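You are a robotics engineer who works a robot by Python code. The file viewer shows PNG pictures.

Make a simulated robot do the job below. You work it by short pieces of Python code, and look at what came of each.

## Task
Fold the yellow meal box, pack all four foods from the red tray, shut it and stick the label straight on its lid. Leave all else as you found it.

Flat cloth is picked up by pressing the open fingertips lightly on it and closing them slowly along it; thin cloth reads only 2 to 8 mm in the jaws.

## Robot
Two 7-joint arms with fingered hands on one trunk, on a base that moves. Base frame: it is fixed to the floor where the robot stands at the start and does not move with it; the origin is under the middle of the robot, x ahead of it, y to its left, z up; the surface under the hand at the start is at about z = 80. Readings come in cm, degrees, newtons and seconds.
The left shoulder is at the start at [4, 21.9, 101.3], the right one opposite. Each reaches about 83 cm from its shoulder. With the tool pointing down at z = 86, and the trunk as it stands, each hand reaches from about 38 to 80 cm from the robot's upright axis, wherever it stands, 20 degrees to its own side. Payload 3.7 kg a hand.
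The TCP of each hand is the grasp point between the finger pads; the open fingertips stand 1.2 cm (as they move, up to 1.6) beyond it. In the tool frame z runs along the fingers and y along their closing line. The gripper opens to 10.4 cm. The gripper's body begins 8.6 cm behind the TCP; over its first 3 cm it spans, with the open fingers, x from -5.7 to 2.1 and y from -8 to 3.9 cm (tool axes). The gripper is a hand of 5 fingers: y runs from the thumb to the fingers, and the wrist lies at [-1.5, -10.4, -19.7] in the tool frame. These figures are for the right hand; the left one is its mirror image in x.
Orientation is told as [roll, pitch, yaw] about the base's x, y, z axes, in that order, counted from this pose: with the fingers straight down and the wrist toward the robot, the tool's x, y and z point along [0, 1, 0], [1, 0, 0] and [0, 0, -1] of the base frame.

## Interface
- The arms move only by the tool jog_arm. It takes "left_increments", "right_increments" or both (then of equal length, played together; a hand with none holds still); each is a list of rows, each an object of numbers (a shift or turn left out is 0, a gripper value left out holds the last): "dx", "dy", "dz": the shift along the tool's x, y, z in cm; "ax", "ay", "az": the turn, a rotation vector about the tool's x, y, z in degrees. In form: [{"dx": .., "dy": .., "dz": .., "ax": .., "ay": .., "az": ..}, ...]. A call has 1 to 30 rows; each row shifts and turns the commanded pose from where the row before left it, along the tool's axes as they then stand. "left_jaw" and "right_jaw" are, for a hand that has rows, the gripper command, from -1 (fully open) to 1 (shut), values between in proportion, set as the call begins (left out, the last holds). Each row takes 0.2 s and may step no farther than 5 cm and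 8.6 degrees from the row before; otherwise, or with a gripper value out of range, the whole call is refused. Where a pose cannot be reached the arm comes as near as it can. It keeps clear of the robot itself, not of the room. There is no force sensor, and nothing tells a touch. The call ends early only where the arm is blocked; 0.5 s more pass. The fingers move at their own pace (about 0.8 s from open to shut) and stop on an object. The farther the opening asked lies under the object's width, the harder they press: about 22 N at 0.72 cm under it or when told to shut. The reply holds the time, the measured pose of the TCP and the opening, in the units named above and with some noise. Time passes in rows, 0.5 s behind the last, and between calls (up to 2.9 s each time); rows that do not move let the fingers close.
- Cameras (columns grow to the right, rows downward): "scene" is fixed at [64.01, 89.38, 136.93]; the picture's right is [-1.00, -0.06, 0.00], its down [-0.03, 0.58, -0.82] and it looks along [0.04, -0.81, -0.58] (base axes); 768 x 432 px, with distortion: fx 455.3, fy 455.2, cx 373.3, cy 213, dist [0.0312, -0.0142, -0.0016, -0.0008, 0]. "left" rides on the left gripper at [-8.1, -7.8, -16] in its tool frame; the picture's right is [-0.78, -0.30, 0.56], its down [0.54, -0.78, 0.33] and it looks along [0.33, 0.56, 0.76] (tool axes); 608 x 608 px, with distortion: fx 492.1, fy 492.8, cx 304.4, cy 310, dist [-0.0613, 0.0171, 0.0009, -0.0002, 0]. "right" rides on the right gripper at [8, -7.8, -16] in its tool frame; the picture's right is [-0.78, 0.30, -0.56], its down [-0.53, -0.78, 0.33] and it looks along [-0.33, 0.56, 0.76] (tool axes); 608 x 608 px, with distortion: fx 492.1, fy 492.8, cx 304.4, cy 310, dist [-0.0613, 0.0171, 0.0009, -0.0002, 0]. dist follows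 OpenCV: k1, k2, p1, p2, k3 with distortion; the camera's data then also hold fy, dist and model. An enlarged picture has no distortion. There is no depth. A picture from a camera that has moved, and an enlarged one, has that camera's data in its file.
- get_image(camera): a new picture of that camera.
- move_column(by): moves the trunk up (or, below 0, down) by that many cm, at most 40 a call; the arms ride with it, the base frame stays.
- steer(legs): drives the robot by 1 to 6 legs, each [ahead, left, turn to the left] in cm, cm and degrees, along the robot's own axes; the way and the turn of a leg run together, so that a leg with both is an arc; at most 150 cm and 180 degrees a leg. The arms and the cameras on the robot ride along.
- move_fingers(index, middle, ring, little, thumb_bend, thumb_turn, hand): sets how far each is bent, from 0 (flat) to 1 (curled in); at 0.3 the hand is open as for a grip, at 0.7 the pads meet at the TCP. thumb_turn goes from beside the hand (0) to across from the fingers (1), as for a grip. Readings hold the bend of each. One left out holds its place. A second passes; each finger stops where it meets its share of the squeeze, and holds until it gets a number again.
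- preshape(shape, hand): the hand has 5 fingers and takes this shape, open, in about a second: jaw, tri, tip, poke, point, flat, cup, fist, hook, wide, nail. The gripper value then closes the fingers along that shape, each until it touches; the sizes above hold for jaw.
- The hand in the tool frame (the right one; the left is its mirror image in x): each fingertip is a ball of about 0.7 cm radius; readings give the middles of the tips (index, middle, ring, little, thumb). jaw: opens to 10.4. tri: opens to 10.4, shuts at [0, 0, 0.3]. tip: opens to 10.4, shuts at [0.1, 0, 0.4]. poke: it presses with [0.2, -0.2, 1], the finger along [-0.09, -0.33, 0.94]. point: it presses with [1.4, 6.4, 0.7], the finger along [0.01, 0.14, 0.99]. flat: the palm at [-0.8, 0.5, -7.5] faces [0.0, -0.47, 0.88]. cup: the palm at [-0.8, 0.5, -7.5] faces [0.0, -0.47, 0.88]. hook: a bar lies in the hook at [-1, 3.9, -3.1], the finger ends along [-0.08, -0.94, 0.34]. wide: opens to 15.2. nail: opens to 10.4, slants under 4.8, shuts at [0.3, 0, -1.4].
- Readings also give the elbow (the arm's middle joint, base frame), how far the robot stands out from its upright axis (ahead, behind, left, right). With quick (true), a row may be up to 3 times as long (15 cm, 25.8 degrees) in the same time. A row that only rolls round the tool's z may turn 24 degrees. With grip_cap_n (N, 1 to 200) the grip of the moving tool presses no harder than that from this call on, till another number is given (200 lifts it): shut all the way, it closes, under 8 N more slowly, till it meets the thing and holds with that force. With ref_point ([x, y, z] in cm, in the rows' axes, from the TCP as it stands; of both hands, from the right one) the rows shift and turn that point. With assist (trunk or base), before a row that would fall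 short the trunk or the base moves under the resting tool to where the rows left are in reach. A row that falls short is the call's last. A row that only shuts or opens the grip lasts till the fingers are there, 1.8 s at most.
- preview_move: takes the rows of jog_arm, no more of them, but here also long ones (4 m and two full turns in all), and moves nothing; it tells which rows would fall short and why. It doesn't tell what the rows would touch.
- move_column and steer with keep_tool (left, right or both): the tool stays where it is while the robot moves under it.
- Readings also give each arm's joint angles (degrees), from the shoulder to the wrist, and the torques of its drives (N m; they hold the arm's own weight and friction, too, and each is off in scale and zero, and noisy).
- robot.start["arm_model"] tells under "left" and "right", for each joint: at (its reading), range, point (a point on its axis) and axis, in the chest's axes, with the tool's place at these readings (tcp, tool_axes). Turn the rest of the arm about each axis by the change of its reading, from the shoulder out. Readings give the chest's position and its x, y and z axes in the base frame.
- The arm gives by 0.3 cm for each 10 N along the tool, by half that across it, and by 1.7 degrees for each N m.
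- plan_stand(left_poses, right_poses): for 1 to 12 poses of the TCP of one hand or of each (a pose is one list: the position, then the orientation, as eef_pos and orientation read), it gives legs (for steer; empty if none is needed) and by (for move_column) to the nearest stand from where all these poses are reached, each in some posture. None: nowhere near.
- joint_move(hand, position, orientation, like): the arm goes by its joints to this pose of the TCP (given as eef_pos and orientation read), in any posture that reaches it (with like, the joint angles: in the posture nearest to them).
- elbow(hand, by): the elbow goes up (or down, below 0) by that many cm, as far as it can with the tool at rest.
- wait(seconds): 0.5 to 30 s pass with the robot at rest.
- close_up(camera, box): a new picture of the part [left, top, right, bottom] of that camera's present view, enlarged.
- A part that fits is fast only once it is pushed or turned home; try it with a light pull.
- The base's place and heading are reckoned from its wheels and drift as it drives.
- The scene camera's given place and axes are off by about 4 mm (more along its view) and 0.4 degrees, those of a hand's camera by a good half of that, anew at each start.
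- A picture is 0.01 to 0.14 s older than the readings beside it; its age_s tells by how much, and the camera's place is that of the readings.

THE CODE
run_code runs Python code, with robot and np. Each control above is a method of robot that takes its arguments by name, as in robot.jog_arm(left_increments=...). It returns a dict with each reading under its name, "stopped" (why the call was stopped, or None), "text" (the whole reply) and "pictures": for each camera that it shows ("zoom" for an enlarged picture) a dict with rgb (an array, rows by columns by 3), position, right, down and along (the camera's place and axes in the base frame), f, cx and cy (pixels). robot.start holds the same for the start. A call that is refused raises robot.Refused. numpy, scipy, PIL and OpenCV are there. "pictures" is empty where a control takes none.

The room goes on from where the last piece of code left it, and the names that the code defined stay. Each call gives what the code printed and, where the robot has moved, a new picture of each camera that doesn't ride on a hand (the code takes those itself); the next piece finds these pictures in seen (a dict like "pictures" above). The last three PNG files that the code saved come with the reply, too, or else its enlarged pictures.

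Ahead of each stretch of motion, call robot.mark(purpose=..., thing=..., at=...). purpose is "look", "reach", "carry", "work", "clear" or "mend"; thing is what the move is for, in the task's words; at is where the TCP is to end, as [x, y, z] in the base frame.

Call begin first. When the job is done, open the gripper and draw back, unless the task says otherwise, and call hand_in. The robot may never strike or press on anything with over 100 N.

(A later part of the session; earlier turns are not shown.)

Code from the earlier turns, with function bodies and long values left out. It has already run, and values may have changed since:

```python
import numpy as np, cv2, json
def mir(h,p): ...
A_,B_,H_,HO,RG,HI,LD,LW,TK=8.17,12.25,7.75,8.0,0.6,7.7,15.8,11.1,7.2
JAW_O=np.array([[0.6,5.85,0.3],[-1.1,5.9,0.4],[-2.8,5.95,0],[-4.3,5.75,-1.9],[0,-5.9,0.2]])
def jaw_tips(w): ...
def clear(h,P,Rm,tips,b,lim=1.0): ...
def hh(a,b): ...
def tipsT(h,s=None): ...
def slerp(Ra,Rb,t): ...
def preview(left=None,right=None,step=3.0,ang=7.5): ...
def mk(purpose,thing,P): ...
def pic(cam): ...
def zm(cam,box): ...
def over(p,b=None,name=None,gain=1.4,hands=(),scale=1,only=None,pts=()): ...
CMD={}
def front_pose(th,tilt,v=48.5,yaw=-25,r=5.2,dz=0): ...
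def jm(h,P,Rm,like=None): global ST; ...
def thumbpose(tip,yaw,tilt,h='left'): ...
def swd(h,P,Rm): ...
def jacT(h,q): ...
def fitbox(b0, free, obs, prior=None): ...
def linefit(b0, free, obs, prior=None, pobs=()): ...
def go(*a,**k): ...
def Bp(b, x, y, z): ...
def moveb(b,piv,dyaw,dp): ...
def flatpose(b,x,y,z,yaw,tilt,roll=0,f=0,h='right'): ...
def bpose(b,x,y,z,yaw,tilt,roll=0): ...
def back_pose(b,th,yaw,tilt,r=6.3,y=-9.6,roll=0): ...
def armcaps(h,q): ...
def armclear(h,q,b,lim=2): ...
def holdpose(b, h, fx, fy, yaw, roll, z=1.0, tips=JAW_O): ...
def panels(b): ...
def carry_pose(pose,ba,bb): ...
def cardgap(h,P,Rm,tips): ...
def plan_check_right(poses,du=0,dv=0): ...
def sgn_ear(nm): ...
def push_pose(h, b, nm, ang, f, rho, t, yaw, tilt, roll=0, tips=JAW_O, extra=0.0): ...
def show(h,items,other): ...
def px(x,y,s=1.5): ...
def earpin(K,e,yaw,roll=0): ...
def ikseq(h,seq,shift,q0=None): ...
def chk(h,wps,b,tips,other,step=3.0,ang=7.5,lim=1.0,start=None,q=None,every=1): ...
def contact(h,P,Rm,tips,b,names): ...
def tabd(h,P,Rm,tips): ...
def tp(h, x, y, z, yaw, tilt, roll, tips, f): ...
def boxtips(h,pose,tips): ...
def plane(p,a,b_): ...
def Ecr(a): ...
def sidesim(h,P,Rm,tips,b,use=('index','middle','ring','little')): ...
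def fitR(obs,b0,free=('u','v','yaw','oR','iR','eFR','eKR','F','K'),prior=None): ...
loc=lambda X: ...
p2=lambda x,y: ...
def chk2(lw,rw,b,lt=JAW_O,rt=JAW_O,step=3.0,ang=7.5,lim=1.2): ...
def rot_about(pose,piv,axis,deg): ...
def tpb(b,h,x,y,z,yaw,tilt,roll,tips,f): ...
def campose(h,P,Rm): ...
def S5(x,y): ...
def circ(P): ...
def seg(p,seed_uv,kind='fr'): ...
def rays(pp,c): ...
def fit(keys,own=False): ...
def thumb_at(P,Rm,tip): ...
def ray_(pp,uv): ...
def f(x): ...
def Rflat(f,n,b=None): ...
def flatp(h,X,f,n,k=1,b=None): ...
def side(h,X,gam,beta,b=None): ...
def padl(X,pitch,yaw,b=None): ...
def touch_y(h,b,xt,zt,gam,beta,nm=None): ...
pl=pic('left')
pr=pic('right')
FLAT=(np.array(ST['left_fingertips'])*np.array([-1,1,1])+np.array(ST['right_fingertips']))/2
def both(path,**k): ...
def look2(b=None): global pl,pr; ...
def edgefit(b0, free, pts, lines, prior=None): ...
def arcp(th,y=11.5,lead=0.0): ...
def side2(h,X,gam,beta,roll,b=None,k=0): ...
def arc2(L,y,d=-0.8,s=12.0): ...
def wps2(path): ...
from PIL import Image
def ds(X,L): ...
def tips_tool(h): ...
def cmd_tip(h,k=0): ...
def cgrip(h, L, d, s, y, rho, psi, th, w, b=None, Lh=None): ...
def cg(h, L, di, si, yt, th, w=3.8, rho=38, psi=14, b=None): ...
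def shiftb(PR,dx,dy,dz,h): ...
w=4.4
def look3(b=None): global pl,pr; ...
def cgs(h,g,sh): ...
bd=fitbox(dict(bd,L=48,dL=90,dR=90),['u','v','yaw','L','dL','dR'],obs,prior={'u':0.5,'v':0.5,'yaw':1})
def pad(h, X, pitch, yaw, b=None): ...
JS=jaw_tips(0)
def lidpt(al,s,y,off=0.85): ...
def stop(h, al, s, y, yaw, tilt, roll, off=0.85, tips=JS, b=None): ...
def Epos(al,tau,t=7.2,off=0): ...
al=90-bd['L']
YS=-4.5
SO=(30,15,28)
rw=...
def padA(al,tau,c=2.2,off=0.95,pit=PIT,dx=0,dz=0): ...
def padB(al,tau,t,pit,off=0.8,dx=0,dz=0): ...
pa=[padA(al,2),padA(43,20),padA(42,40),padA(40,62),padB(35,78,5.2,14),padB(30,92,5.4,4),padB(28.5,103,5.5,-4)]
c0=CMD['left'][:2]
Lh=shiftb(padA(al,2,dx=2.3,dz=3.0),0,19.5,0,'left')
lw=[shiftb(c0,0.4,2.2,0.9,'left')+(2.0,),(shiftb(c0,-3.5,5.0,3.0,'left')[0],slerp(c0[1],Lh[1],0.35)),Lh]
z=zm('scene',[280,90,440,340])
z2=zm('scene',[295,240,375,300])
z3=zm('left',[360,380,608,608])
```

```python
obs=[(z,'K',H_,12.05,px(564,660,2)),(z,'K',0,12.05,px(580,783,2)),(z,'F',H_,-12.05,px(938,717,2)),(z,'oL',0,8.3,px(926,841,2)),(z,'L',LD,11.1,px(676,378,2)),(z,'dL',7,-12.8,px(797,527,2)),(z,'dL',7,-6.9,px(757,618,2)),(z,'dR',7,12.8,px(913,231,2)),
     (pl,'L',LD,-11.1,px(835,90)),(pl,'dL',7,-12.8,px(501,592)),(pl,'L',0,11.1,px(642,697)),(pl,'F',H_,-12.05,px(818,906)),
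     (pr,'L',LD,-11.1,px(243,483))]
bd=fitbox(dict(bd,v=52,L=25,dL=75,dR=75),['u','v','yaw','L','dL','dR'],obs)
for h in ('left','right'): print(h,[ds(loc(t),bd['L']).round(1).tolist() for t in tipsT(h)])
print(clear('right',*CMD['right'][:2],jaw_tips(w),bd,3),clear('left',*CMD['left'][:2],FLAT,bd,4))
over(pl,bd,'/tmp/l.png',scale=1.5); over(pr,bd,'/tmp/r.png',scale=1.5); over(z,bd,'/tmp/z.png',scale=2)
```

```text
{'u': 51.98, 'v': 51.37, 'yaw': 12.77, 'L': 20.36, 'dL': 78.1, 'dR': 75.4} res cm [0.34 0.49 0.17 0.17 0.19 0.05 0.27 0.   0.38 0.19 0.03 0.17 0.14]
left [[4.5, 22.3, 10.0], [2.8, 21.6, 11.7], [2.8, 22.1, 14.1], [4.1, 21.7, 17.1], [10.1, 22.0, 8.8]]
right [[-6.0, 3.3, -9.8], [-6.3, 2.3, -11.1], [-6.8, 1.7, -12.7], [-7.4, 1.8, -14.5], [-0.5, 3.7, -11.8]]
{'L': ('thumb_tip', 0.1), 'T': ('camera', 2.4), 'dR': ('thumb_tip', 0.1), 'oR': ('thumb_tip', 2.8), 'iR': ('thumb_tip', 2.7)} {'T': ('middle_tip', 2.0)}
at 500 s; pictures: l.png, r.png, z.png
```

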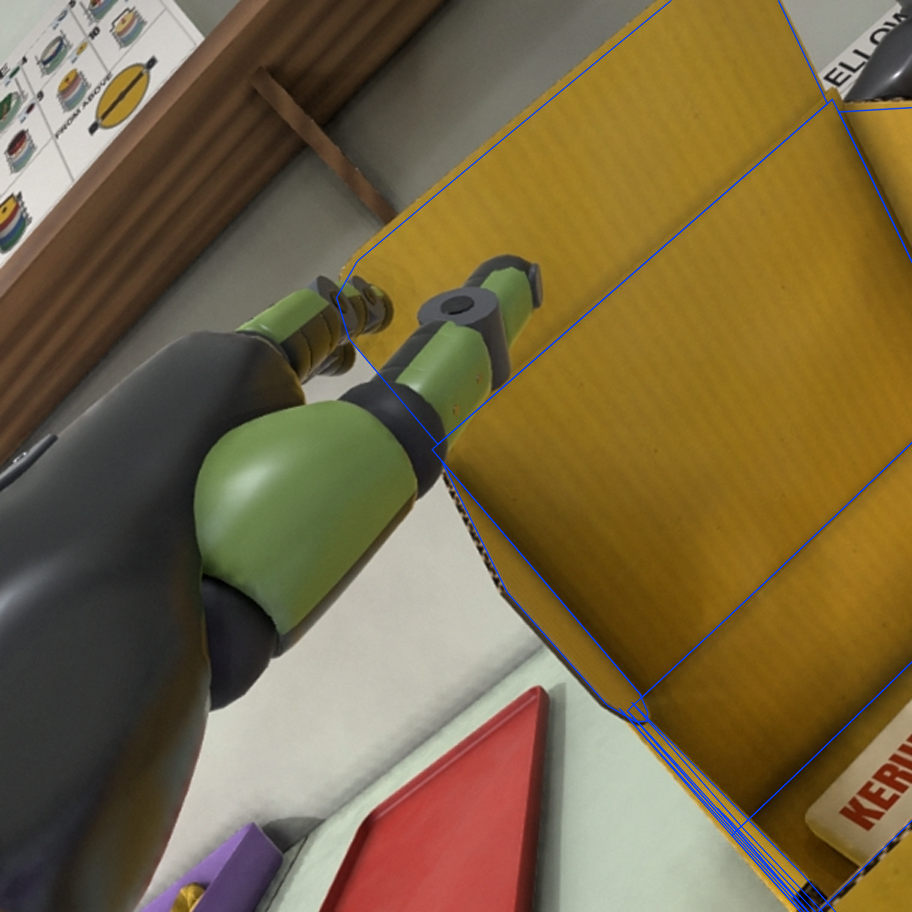

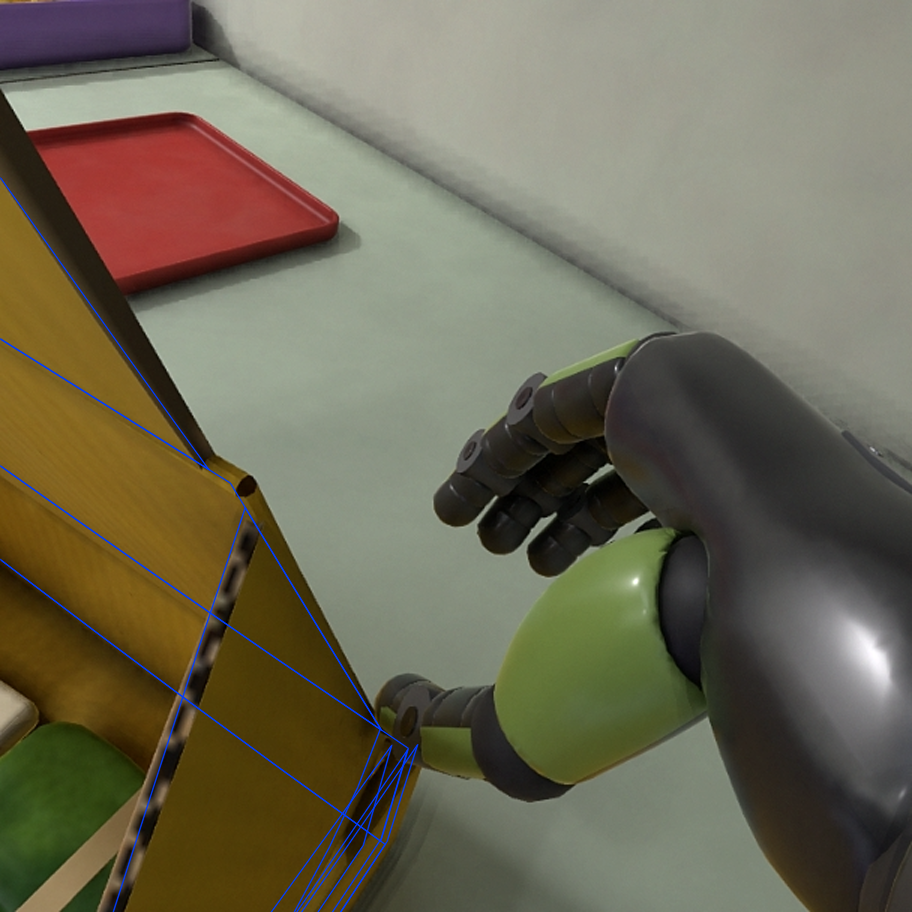

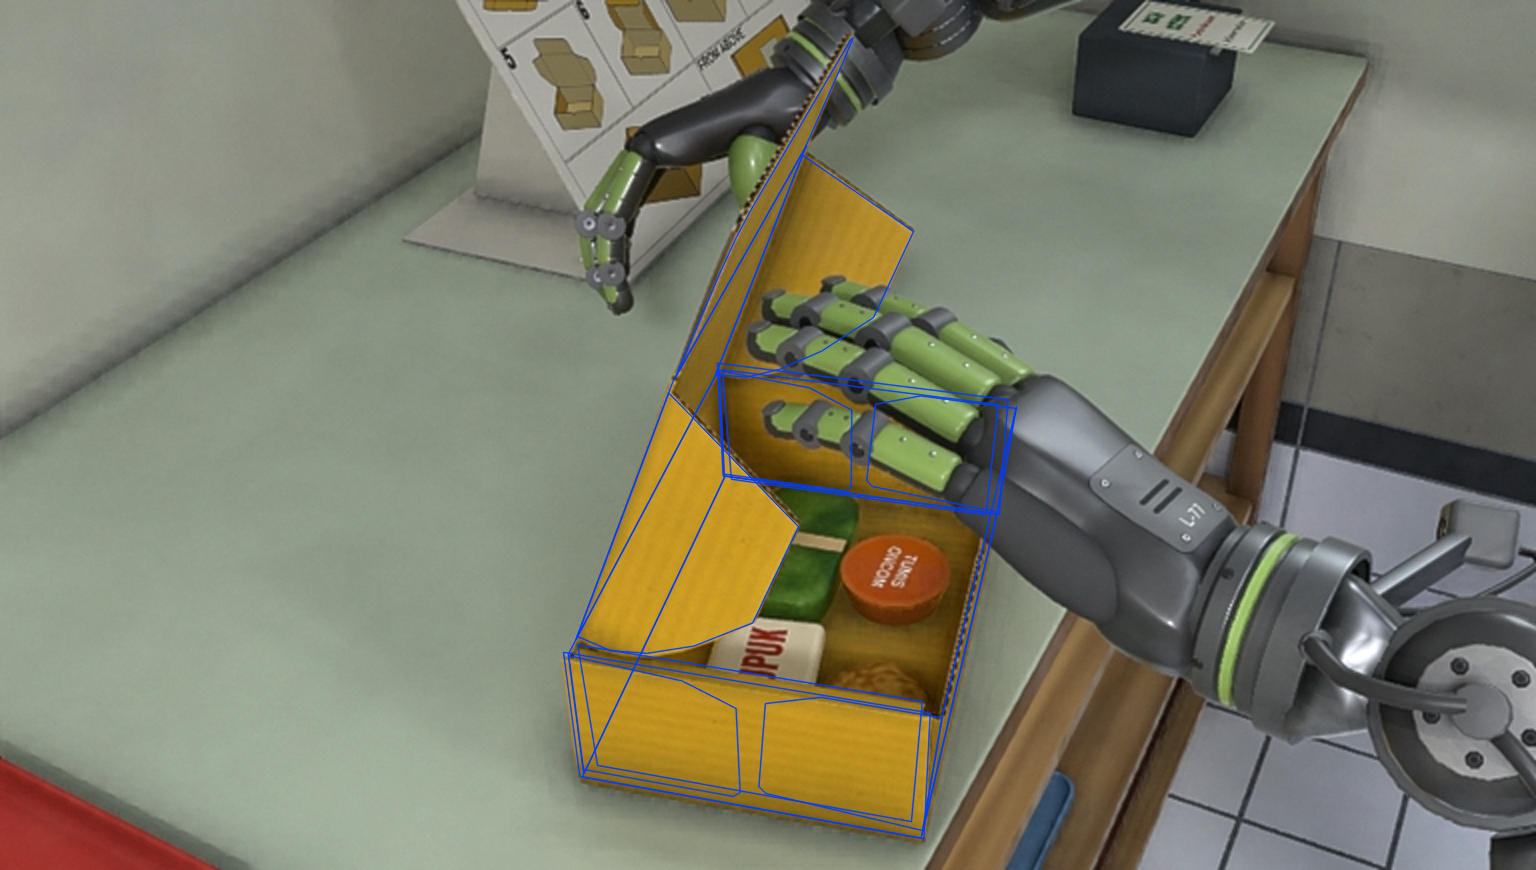

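```python
al=90-bd['L']; YP=-1.0; PY=18
print(loc(CMD['left'][0]+CMD['left'][1]@mir('left',FLAT[1])), Epos(al,2))
lw=[pad('left',(-3.4,8,31.0),16,PY),pad('left',(-0.5,2,32.4),9,PY),padA(al,2,c=2.4,pit=6,dz=1.2)]
pa=[padA(al,2,c=2.4,pit=6)+(1.2,),padA(62,4,c=2.4,pit=10)+(1.4,),padA(56,15,c=2.4,pit=16)+(1.4,),padA(53,32,c=2.4,pit=21)+(1.4,)]
pb=[padA(50,47,c=2.4,pit=24),padA(47,62,c=2.4,pit=24)]
chk('left',lw,bd,FLAT,('right',*CMD['right'][:2],jaw_tips(w)),lim=2.5)
for p_ in pa+pb: print(loc(p_[0]+p_[1]@mir('left',FLAT[1])).round(1),swd('left',*p_[:2]),hh(('left',*p_[:2],FLAT),('right',*CMD['right'][:2],jaw_tips(w))))
r=preview(left=lw+pa+pb)
for yaw,tilt,roll,y0 in [(30,15,28,-4.5),(22,15,28,-5),(22,20,28,-5),(15,15,30,-5),(22,15,20,-5)]:
    P,Rm,k=stop('right',45,1.8,y0,yaw,tilt,roll); print(yaw,tilt,roll,k,swd('right',P,Rm),clear('right',P,Rm,JS,dict(bd,L=45,T=60,dL=88,dR=88),3),hh(('right',P,Rm,JS),('left',*pb[-1],FLAT)))
```

```text
[-2.25 11.48 28.14] [-0.07 29.32]
0 [-10.4   9.6  20.2] [-7 49  6] 22.8 [  8  36 -14 142  -2 -59  33] 1.7 {'T': ('middle_tip', 2.0)} {} 20.2
1 [-11.2   7.6  21.9] [-4 45  5] 21.5 [ 17  30 -20 142  -4 -76  30] 3.9 {} {} 18.6
2 [-10.3   5.4  23. ] [-4 42  4] 22.6 [ 26  24 -25 142  -3 -86  29] 1.8 {'T': ('middle_tip', 2.4)} {} 16.2
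3 [-9.   3.2 23.9] [-5 39  3] 24.6 [ 33  20 -28 140  -3 -92  28] 0.0 {'T': ('middle_tip', 2.2)} {} 13.6
4 [-7.4  1.1 24.4] [-5 36  3] 27.1 [ 38  16 -30 135  -2 -95  29] 0.0 {'T': ('index_tip', 1.7)} {} 10.9
5 [-5.3 -0.6 24.2] [-5 34  2] 30.0 [ 41  13 -31 129  -2 -95  30] 0.0 {'T': ('index_d', 1.0)} {} 8.3
[ 2.2 -1.  30.5] 30.0 (8.1, 'thumb_tip', 'camera')
[-0.9 -1.  29.3] 27.4 (9.2, 'index_tip', 'camera')
[-4.  -1.  27.2] 26.1 (10.0, 'index_tip', 'camera')
[-6.2 -1.  24.8] 26.8 (11.4, 'index_tip', 'camera')
[-7.4 -1.  22.2] 28.4 (13.0, 'index_tip', 'camera')
[-7.8 -1.  19.4] 30.0 (14.7, 'index_tip', 'camera')
rows 16 left hand would fall short: row 2 (row 2: joint 4 at its end (1 is at the shoulder); short by 3.0 cm and 5.0 degrees; another posture of the arm reaches the last pose; with assist the robot looks for a place from which the rows are in reach)
left fingertips at the last pose, as now bent (base frame): [[58.4, 25.7, 98.5], [60.5, 27.3, 98.7], [60.4, 29.6, 99.0], [59.4, 32.7, 98.2], [53.2, 24.7, 96.4]]
30 15 28 4 59.1 {'K': ('thumb_tip', 1.1), 'L': ('thumb_tip', 0.0), 'dR': ('flange', 2.7)} (9.0, 'camera', 'middle_tip')
22 15 28 4 57.1 {'K': ('thumb_tip', 1.1), 'L': ('thumb_tip', 0.0), 'T': ('flange', 2.6), 'dR': ('flange', 1.8)} (8.1, 'camera', 'middle_tip')
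22 20 28 4 55.8 {'K': ('thumb_tip', 1.1), 'L': ('thumb_tip', 0.0), 'T': ('flange', 1.8), 'dR': ('flange', 0.9)} (7.0, 'camera', 'middle_tip')
15 15 30 4 55.7 {'K': ('ring_tip', 1.0), 'eKR': ('little_tip', 3.0), 'L': ('thumb_tip', 0.0), 'T': ('flange', 1.5), 'dR': ('flange', 0.8), 'oR': ('little_tip', 3.0), 'iR': ('little_tip', 2.7)} (7.4, 'camera', 'middle_tip')
22 15 20 4 56.2 {'K': ('thumb_tip', 1.1), 'L': ('thumb_tip', 0.0), 'T': ('flange', 1.6), 'dR': ('flange', 1.1)} (6.2, 'camera', 'middle_tip')
at 500 s; pictures: scene
```

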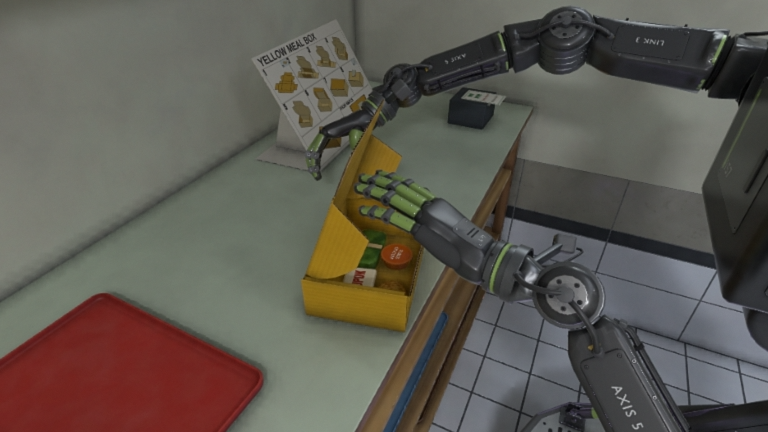

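```python
lw=[pad('left',(-1.6,11.0,30.6),25,24),pad('left',(0.8,7.5,32.6),20,24),pad('left',(2.3,2.5,32.6),11,21),padA(al,2,c=2.4,pit=6,dz=1.2)]
chk('left',lw,bd,FLAT,('right',*CMD['right'][:2],jaw_tips(w)),lim=2.5,step=2.0)
r=preview(left=lw+pa+pb)
```

```text
0 [-8.9 11.6 20.3] [-8 53  9] 24.7 [  4  38 -10 140  -3 -48  31] 0.0 {'T': ('middle_tip', 1.6)} {} 21.4
1 [-8.1 10.8 21.5] [-7 52  9] 24.8 [ 10  37 -13 140  -2 -54  30] 0.0 {'T': ('middle_tip', 1.5)} {} 20.1
2 [-7.2  9.6 22.5] [-8 50  9] 25.3 [ 16  36 -16 139   1 -60  29] 0.0 {'T': ('index_tip', 1.3)} {} 18.5
3 [-6.3  8.3 23.4] [-8 48  8] 25.9 [ 23  34 -19 138   4 -66  28] 0.0 {'T': ('index_tip', 1.5)} {} 17.0
4 [-6.   6.6 23.8] [-8 45  7] 26.5 [ 28  30 -22 136   4 -73  28] 0.0 {'T': ('index_tip', 1.5)} {} 15.2
5 [-5.6  4.8 24.1] [-8 42  5] 27.3 [ 33  27 -25 135   4 -80  29] 0.0 {'T': ('index_tip', 1.6)} {} 13.4
6 [-5.3  3.  24.4] [-7 39  4] 28.2 [ 38  23 -28 133   4 -86  30] 0.0 {'T': ('index_d', 1.6)} {} 11.7
7 [-5.3  1.2 24.3] [-6 36  3] 29.0 [ 41  20 -31 131   2 -90  32] 0.0 {'T': ('index_d', 1.3)} {} 10.0
8 [-5.3 -0.6 24.2] [-5 34  2] 30.0 [ 43  16 -34 129   0 -95  34] 0.0 {'T': ('index_d', 1.0)} {} 8.3
rows 16 every row is in reach
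left fingertips at the last pose, as now bent (base frame): [[58.4, 25.7, 98.5], [60.5, 27.3, 98.6], [60.4, 29.6, 99.0], [59.4, 32.6, 98.2], [53.3, 24.7, 96.4]]
at 500 s; pictures: scene
```

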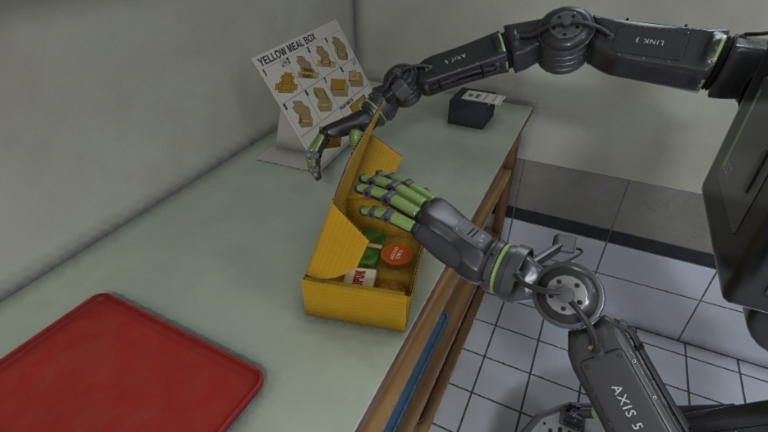

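```python
mk('work','tuck of the yellow meal box',pa[2][0])
go(left=lw+pa[:3])
def look4(b,box=[270,110,470,340]):
    global pl,pr,z
    for h in ('left','right'): print(h,[loc(t).round(1).tolist() for t in tipsT(h)])
    pl=pic('left'); over(pl,b,'/tmp/l.png',scale=1.5)
    pr=pic('right'); over(pr,b,'/tmp/r.png',scale=1.5)
    z=zm('scene',box); over(z,b,'/tmp/z.png',scale=2)
look4(dict(bd,L=34,T=10,dL=85,dR=85))
print((tips_tool('left')-FLAT).round(2).tolist())
```

```text
t 502.5 stopped None
left P [41.94 49.67 98.73] ytr [-3.8 44.5  4.9] err [-0.05  0.04  0.21] [-0.1 -0.3 -0.1] w 0.0 q [ 24  20 -44 138 -25 -81  38] tau [6.59, -0.19, 1.43, 3.38, 0.06, 0.19, 0.04]
   tips [[46.84, 47.53, 107.06], [48.21, 49.51, 107.9], [47.35, 51.82, 107.71], [45.04, 54.25, 107.23], [42.41, 45.06, 105.64]] bend [0.0, 0.0, 0.0, 0.0, 0.32, 0.0]
right P [64.35 42.61 92.48] ytr [34.9 14.9 28. ] err [ 0.01 -0.03 -0.16] [-0.1  0.1 -0.1] w 4.43 q [  95    7 -132   39    5   31  141] tau [14.23, -0.23, 3.54, -3.98, 0.22, -0.61, -0.08]
   tips [[66.51, 44.55, 93.09], [67.36, 43.42, 92.23], [68.35, 42.06, 91.83], [69.28, 40.38, 92.16], [61.71, 41.4, 91.56]] bend [0.53, 0.53, 0.53, 0.53, 0.53, 1.0]
left [[-5.9, -2.6, 27.0], [-4.1, -1.0, 27.8], [-4.4, 1.5, 27.7], [-6.1, 4.3, 27.2], [-10.7, -4.0, 25.6]]
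right [[12.7, -9.9, 13.0], [13.2, -11.2, 12.2], [13.9, -12.7, 11.8], [14.4, -14.5, 12.1], [7.3, -11.9, 11.5]]
[[0.0, 0.2, -0.47], [-0.0, 0.29, -0.2], [0.06, 0.14, -0.19], [-0.05, 0.16, -0.34], [0.0, 0.01, 0.08]]
at 503 s; pictures: scene, l.png, r.png, z.png
```

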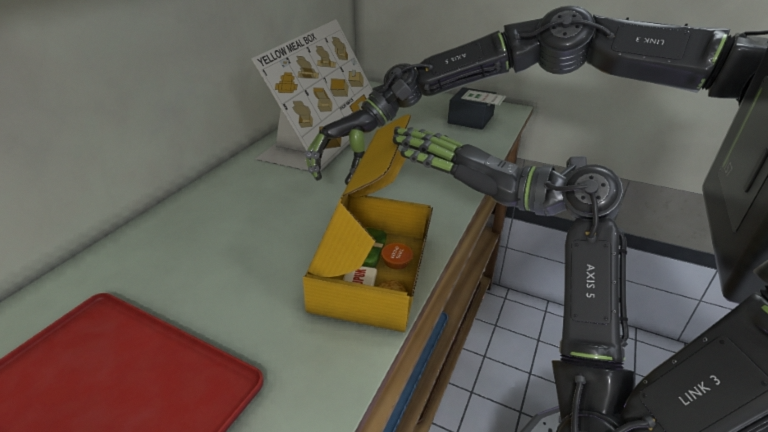

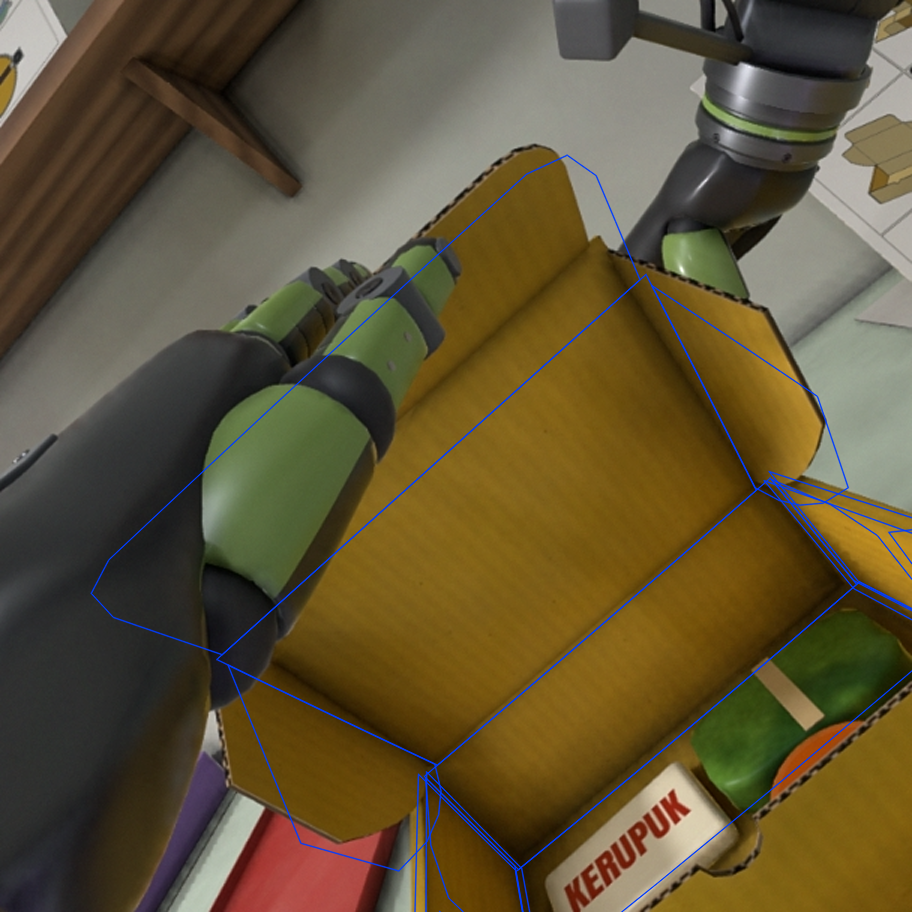

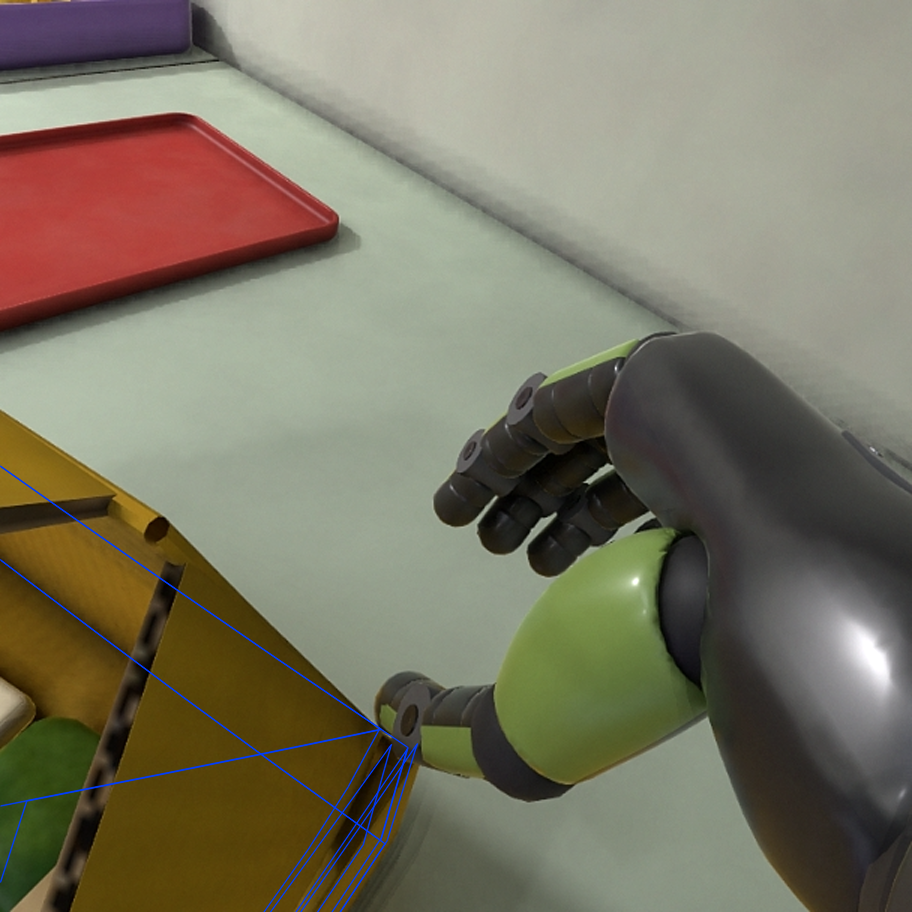

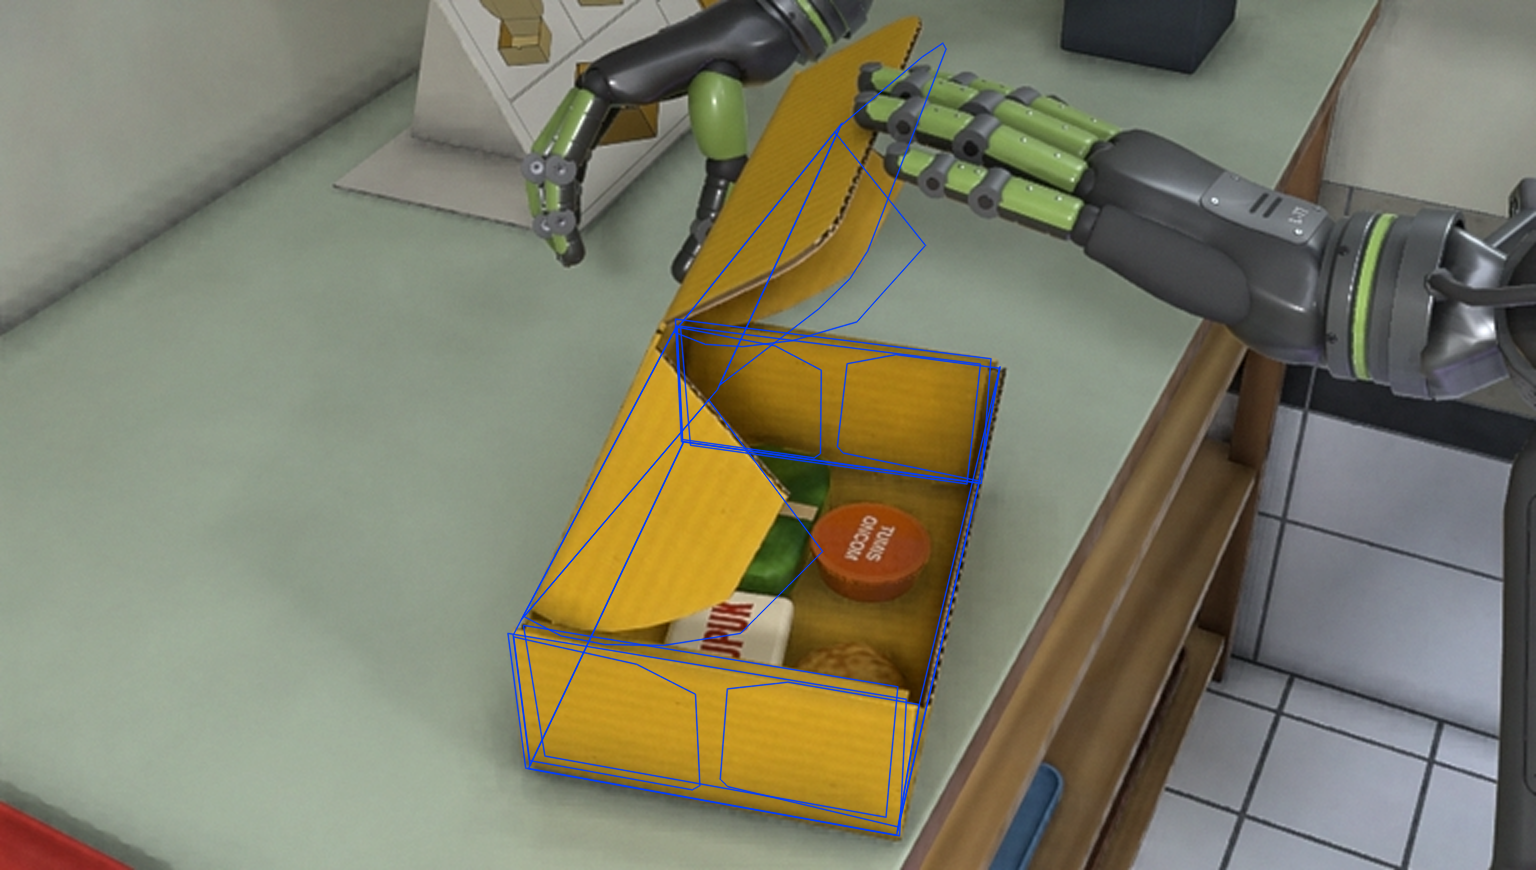

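```python
obs=[(z,'K',H_,12.05,px(512,634,2)),(z,'K',0,12.05,px(527,772,2)),(z,'F',H_,-12.05,px(926,707,2)),(z,'oL',0,8.3,px(900,839,2)),(z,'F',H_,12.05,px(1004,369,2)),(z,'L',LD,11.1,px(661,328,2)),(z,'dL',7,-12.8,px(787,496,2)),(z,'dL',7,-6.9,px(737,590,2)),
     (pl,'L',LD,-11.1,px(599,239)),(pl,'dL',7,-12.8,px(229,786)),(pl,'dL',7,-6.9,px(338,841)),(pl,'dR',7,12.8,px(765,307)),(pl,'dR',7,6.9,px(825,426)),
     (pr,'L',LD,-11.1,px(157,527))]
lines=[(pl,'T',(7.2,-8.8),(7.2,8.8),px(450,211)),(pl,'T',(7.2,-8.8),(7.2,8.8),px(500,163)),(z,'T',(7.2,-8.8),(7.2,8.8),px(850,194,2)),(z,'T',(7.2,-8.8),(7.2,8.8),px(912,43,2))]
bd=edgefit(dict(bd,L=24,T=40),['u','v','yaw','L','T','dL','dR'],obs,lines)
print(Epos(90-bd['L'],bd['T']))
over(z,bd,'/tmp/z.png',scale=2); over(pl,bd,'/tmp/l.png',scale=1.5)
z2=zm('scene',[295,240,375,300]); Image.fromarray(z2['rgb']).resize((1536,870),Image.LANCZOS).save('/tmp/z2.png')
```

```text
{'u': 51.38, 'v': 51.36, 'yaw': 12.56, 'L': 21.24, 'T': 34.74, 'dL': 80.94, 'dR': 75.63} res [ 0.51  0.17  0.59 -0.15  0.24  0.02  0.47  0.06  0.39  0.03 -0.54  0.62 -0.11  0.15 -0.23  0.5   0.04  0.53  0.48 -0.17  0.55  0.1   0.19  0.26  0.27  0.07
  0.01  0.02  0.61  0.7   0.46  0.25]
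[-3.52 26.6 ]
at 503 s; pictures: z.png, l.png, z2.png
```

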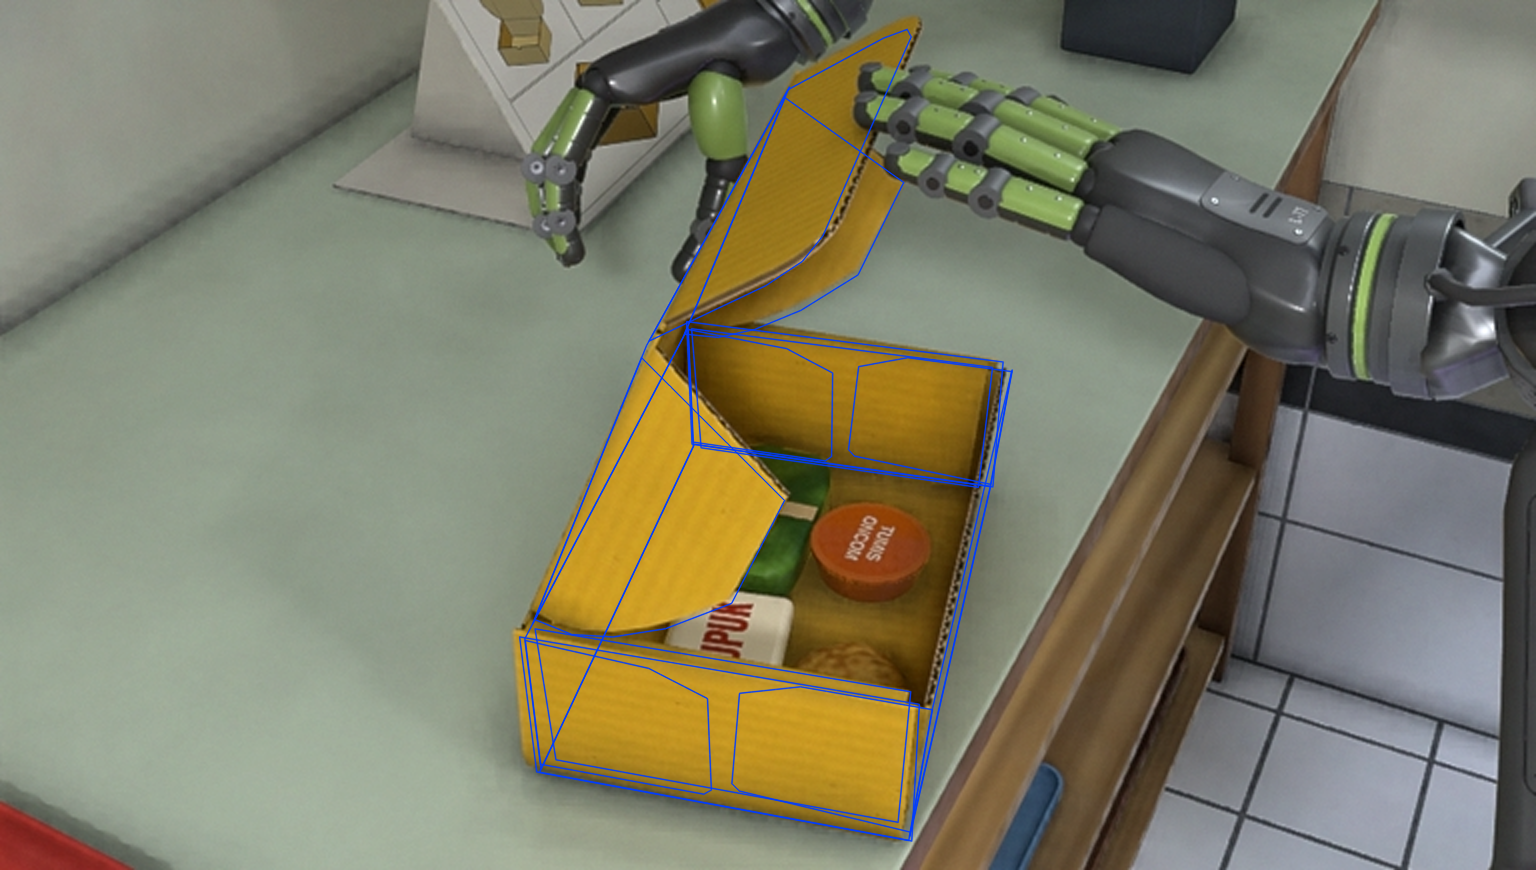

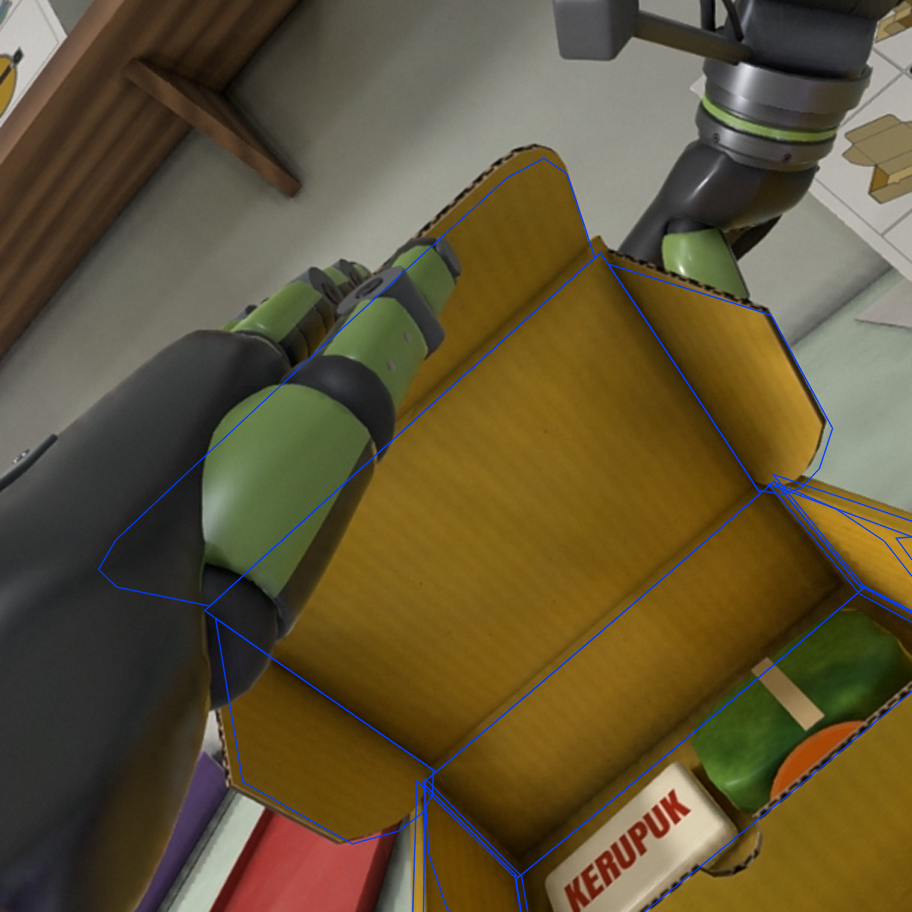

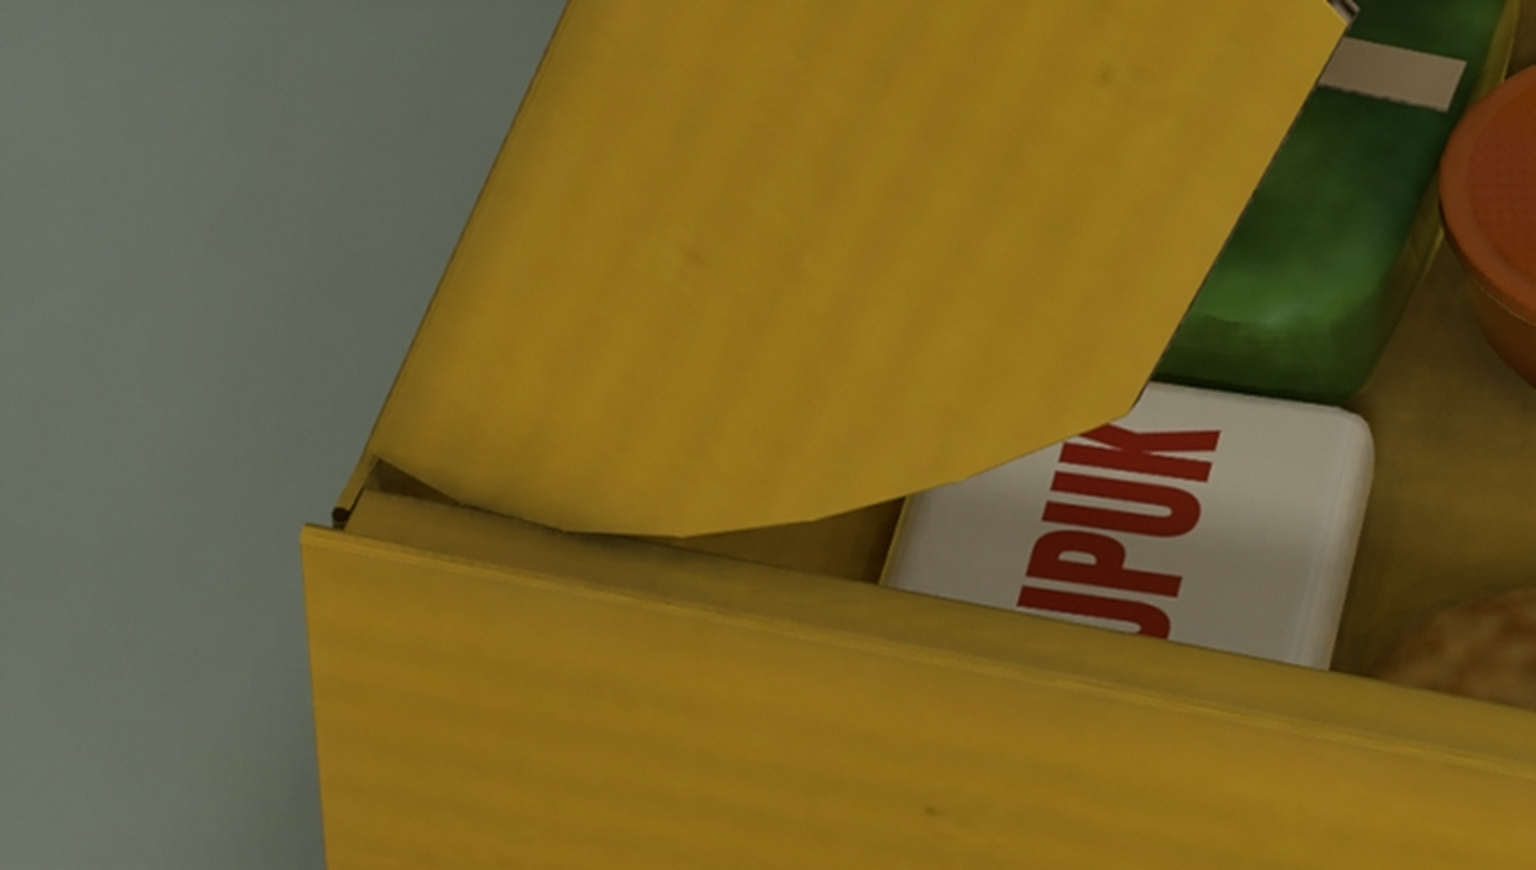

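```python
b2=edgefit(dict(bd,u=52,L=22,T=35),['u','v','yaw','pitch','L','T','dL','dR'],[o for o in obs if o[0] is z],[l for l in lines if l[0] is z],prior={'dR':1})
bd=dict(bd,u=51.95,v=51.37,yaw=12.7,L=22.5,T=35,pitch=0)
print(loc(tipsT('left')[1]), loc(CMD['left'][0]+CMD['left'][1]@mir('left',FLAT[1])))
lw=[pad('left',(x,YP,z_),p,PY)+(1.2,) for x,z_,p in [(-3.8,25.5,10),(-3.6,23.2,3),(-3.3,21.3,0),(-2.4,19.9,-3),(0.5,19.9,-3)]]
c_=Bp(bd,3,0,0); bn=dict(bd,u=c_[0],v=c_[1],L=20,T=55,dL=77,dR=77)
w=4.4
gR=cg('right',20,-1.5,10.5,16.5,22,w,47,14,b=bn)
c0=CMD['right'][:2]
rw=[shiftb(c0,0.3,3.0,0.8,'right')+(2.0,),gR+(2.0,)]
chk2(lw,rw,dict(bd,T=70),FLAT,jaw_tips(w),lim=1.5)
r=preview(left=lw,right=rw)
for h in ('left','right'):
    for L,th in ((20,22),(35,10),(50,0)):
        P,Rm=cg(h,L,-0.85,10.5,10.9,th,w,47,14,b=bn); print(h,L,swd(h,P,Rm),clear(h,P,Rm,jaw_tips(w),dict(bn,L=L,dL=98,dR=98),1.5))
```

```text
{'u': 51.98, 'v': 51.43, 'yaw': 13.06, 'pitch': -1.42, 'L': 22.25, 'T': 32.58, 'dL': 87.0, 'dR': 75.63} res [ 0.21 -0.02  0.11 -0.37 -0.05  0.02  0.    0.01 -0.13  0.06 -0.22  0.68  0.24 -0.1  -0.09  0.12  0.02 -0.02]
[-4.06 -0.99 27.85] [-4.02 -1.01 27.25]
0 [-10.7   0.6  17.5] 25.8 0.0 {} | [ 10.3 -12.7  13. ] 0.0 {} 11.9
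1 [-11.3   0.6  16.5] 25.9 0.0 {'T': ('index_tip', 0.3)} | [ 10.5 -14.2  13.4] 0.0 {} 13.9
2 [-11.6   0.6  15.4] 26.2 0.0 {'T': ('middle_tip', -0.8)} | [  9.2 -14.6  14. ] 0.0 {} 14.8
3 [-11.4   0.6  14.2] 26.9 0.0 {'T': ('little_d', -0.1)} | [  8.  -14.9  14.5] 0.0 {} 15.2
4 [-10.5   0.6  13.7] 27.9 0.0 {'T': ('little_m', -0.3)} | [  6.7 -15.3  15.1] 0.0 {} 15.0
5 [-9.4  0.6 13.7] 28.9 0.0 {'T': ('little_m', -0.9)} | [  5.4 -15.6  15.7] 0.0 {} 14.0
6 [-8.2  0.6 13.7] 29.8 0.0 {'T': ('little_m', -0.9)} | [  4.2 -16.   16.3] 0.0 {} 12.6
rows 7 every row is in reach
left fingertips at the last pose, as now bent (base frame): [[66.3, 24.4, 100.2], [68.4, 25.7, 100.3], [68.6, 28.2, 100.3], [67.4, 31.3, 100.4], [61.0, 24.0, 100.6]]
right fingertips at the last pose, as now bent (base frame): [[71.1, 11.3, 98.1], [72.0, 10.0, 97.3], [72.6, 8.6, 97.0], [73.0, 6.6, 97.2], [66.9, 10.2, 94.1]]
left 20 41.9 {'L': ('middle_m', -0.3), 'T': ('index_p', 0.4), 'dL': ('middle_m', -0.8)}
left 35 40.0 {'L': ('middle_m', -0.8), 'T': ('index_p', -0.5), 'dL': ('middle_m', -0.7)}
left 50 39.1 {'L': ('index_m', -0.8), 'T': ('index_m', -0.2), 'dL': ('middle_m', -0.5)}
right 20 51.5 {'L': ('middle_m', -0.3), 'T': ('index_p', 0.4), 'dR': ('middle_m', -0.8)}
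right 35 49.5 {'L': ('middle_m', -0.8), 'T': ('index_p', -0.5), 'dR': ('middle_m', -0.7)}
right 50 48.3 {'L': ('index_m', -0.8), 'T': ('index_m', -0.2), 'dR': ('middle_m', -0.5)}
at 503 s; pictures: scene
```

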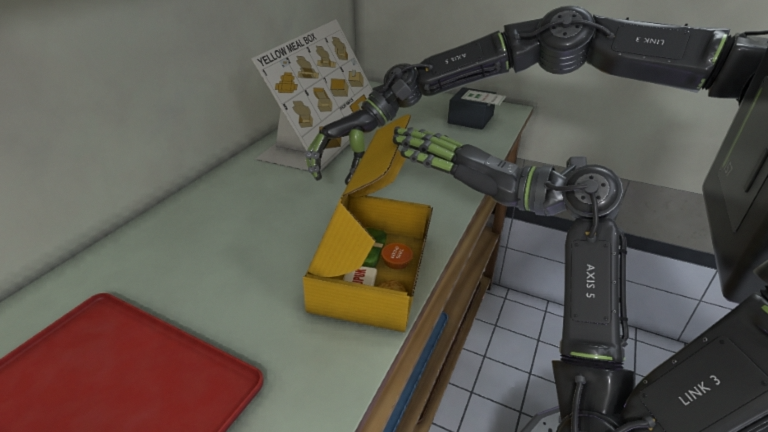

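```python
b2=edgefit(dict(b2),['u','v','yaw','pitch','L','T','dL','dR'],obs,lines)
za=zm('left',[200,450,360,608]); Image.fromarray(za['rgb']).resize((1000,1000),Image.LANCZOS).save('/tmp/za.png')
zb=zm('left',[470,250,608,390]); Image.fromarray(zb['rgb']).resize((1000,1000),Image.LANCZOS).save('/tmp/zb.png')
zc=zm('right',[150,440,320,608]); Image.fromarray(np.clip(zc['rgb']*1.8,0,255).astype(np.uint8)).resize((1000,1000),Image.LANCZOS).save('/tmp/zc.png')
```

```text
{'u': 52.17, 'v': 51.25, 'yaw': 13.45, 'pitch': -4.36, 'L': 18.63, 'T': 33.46, 'dL': 76.46, 'dR': 78.81} res [ 0.56 -0.37  0.09 -0.79  0.28  0.21 -0.05  0.07  0.02  0.32 -0.02  0.19  0.08  0.07 -0.22  0.39 -0.01  0.02  0.07 -0.11  0.12  0.05  0.03  0.11 -0.03 -0.1
  0.04 -0.04  0.02  0.11  0.02  0.11]
at 503 s; pictures: za.png, zb.png, zc.png
```

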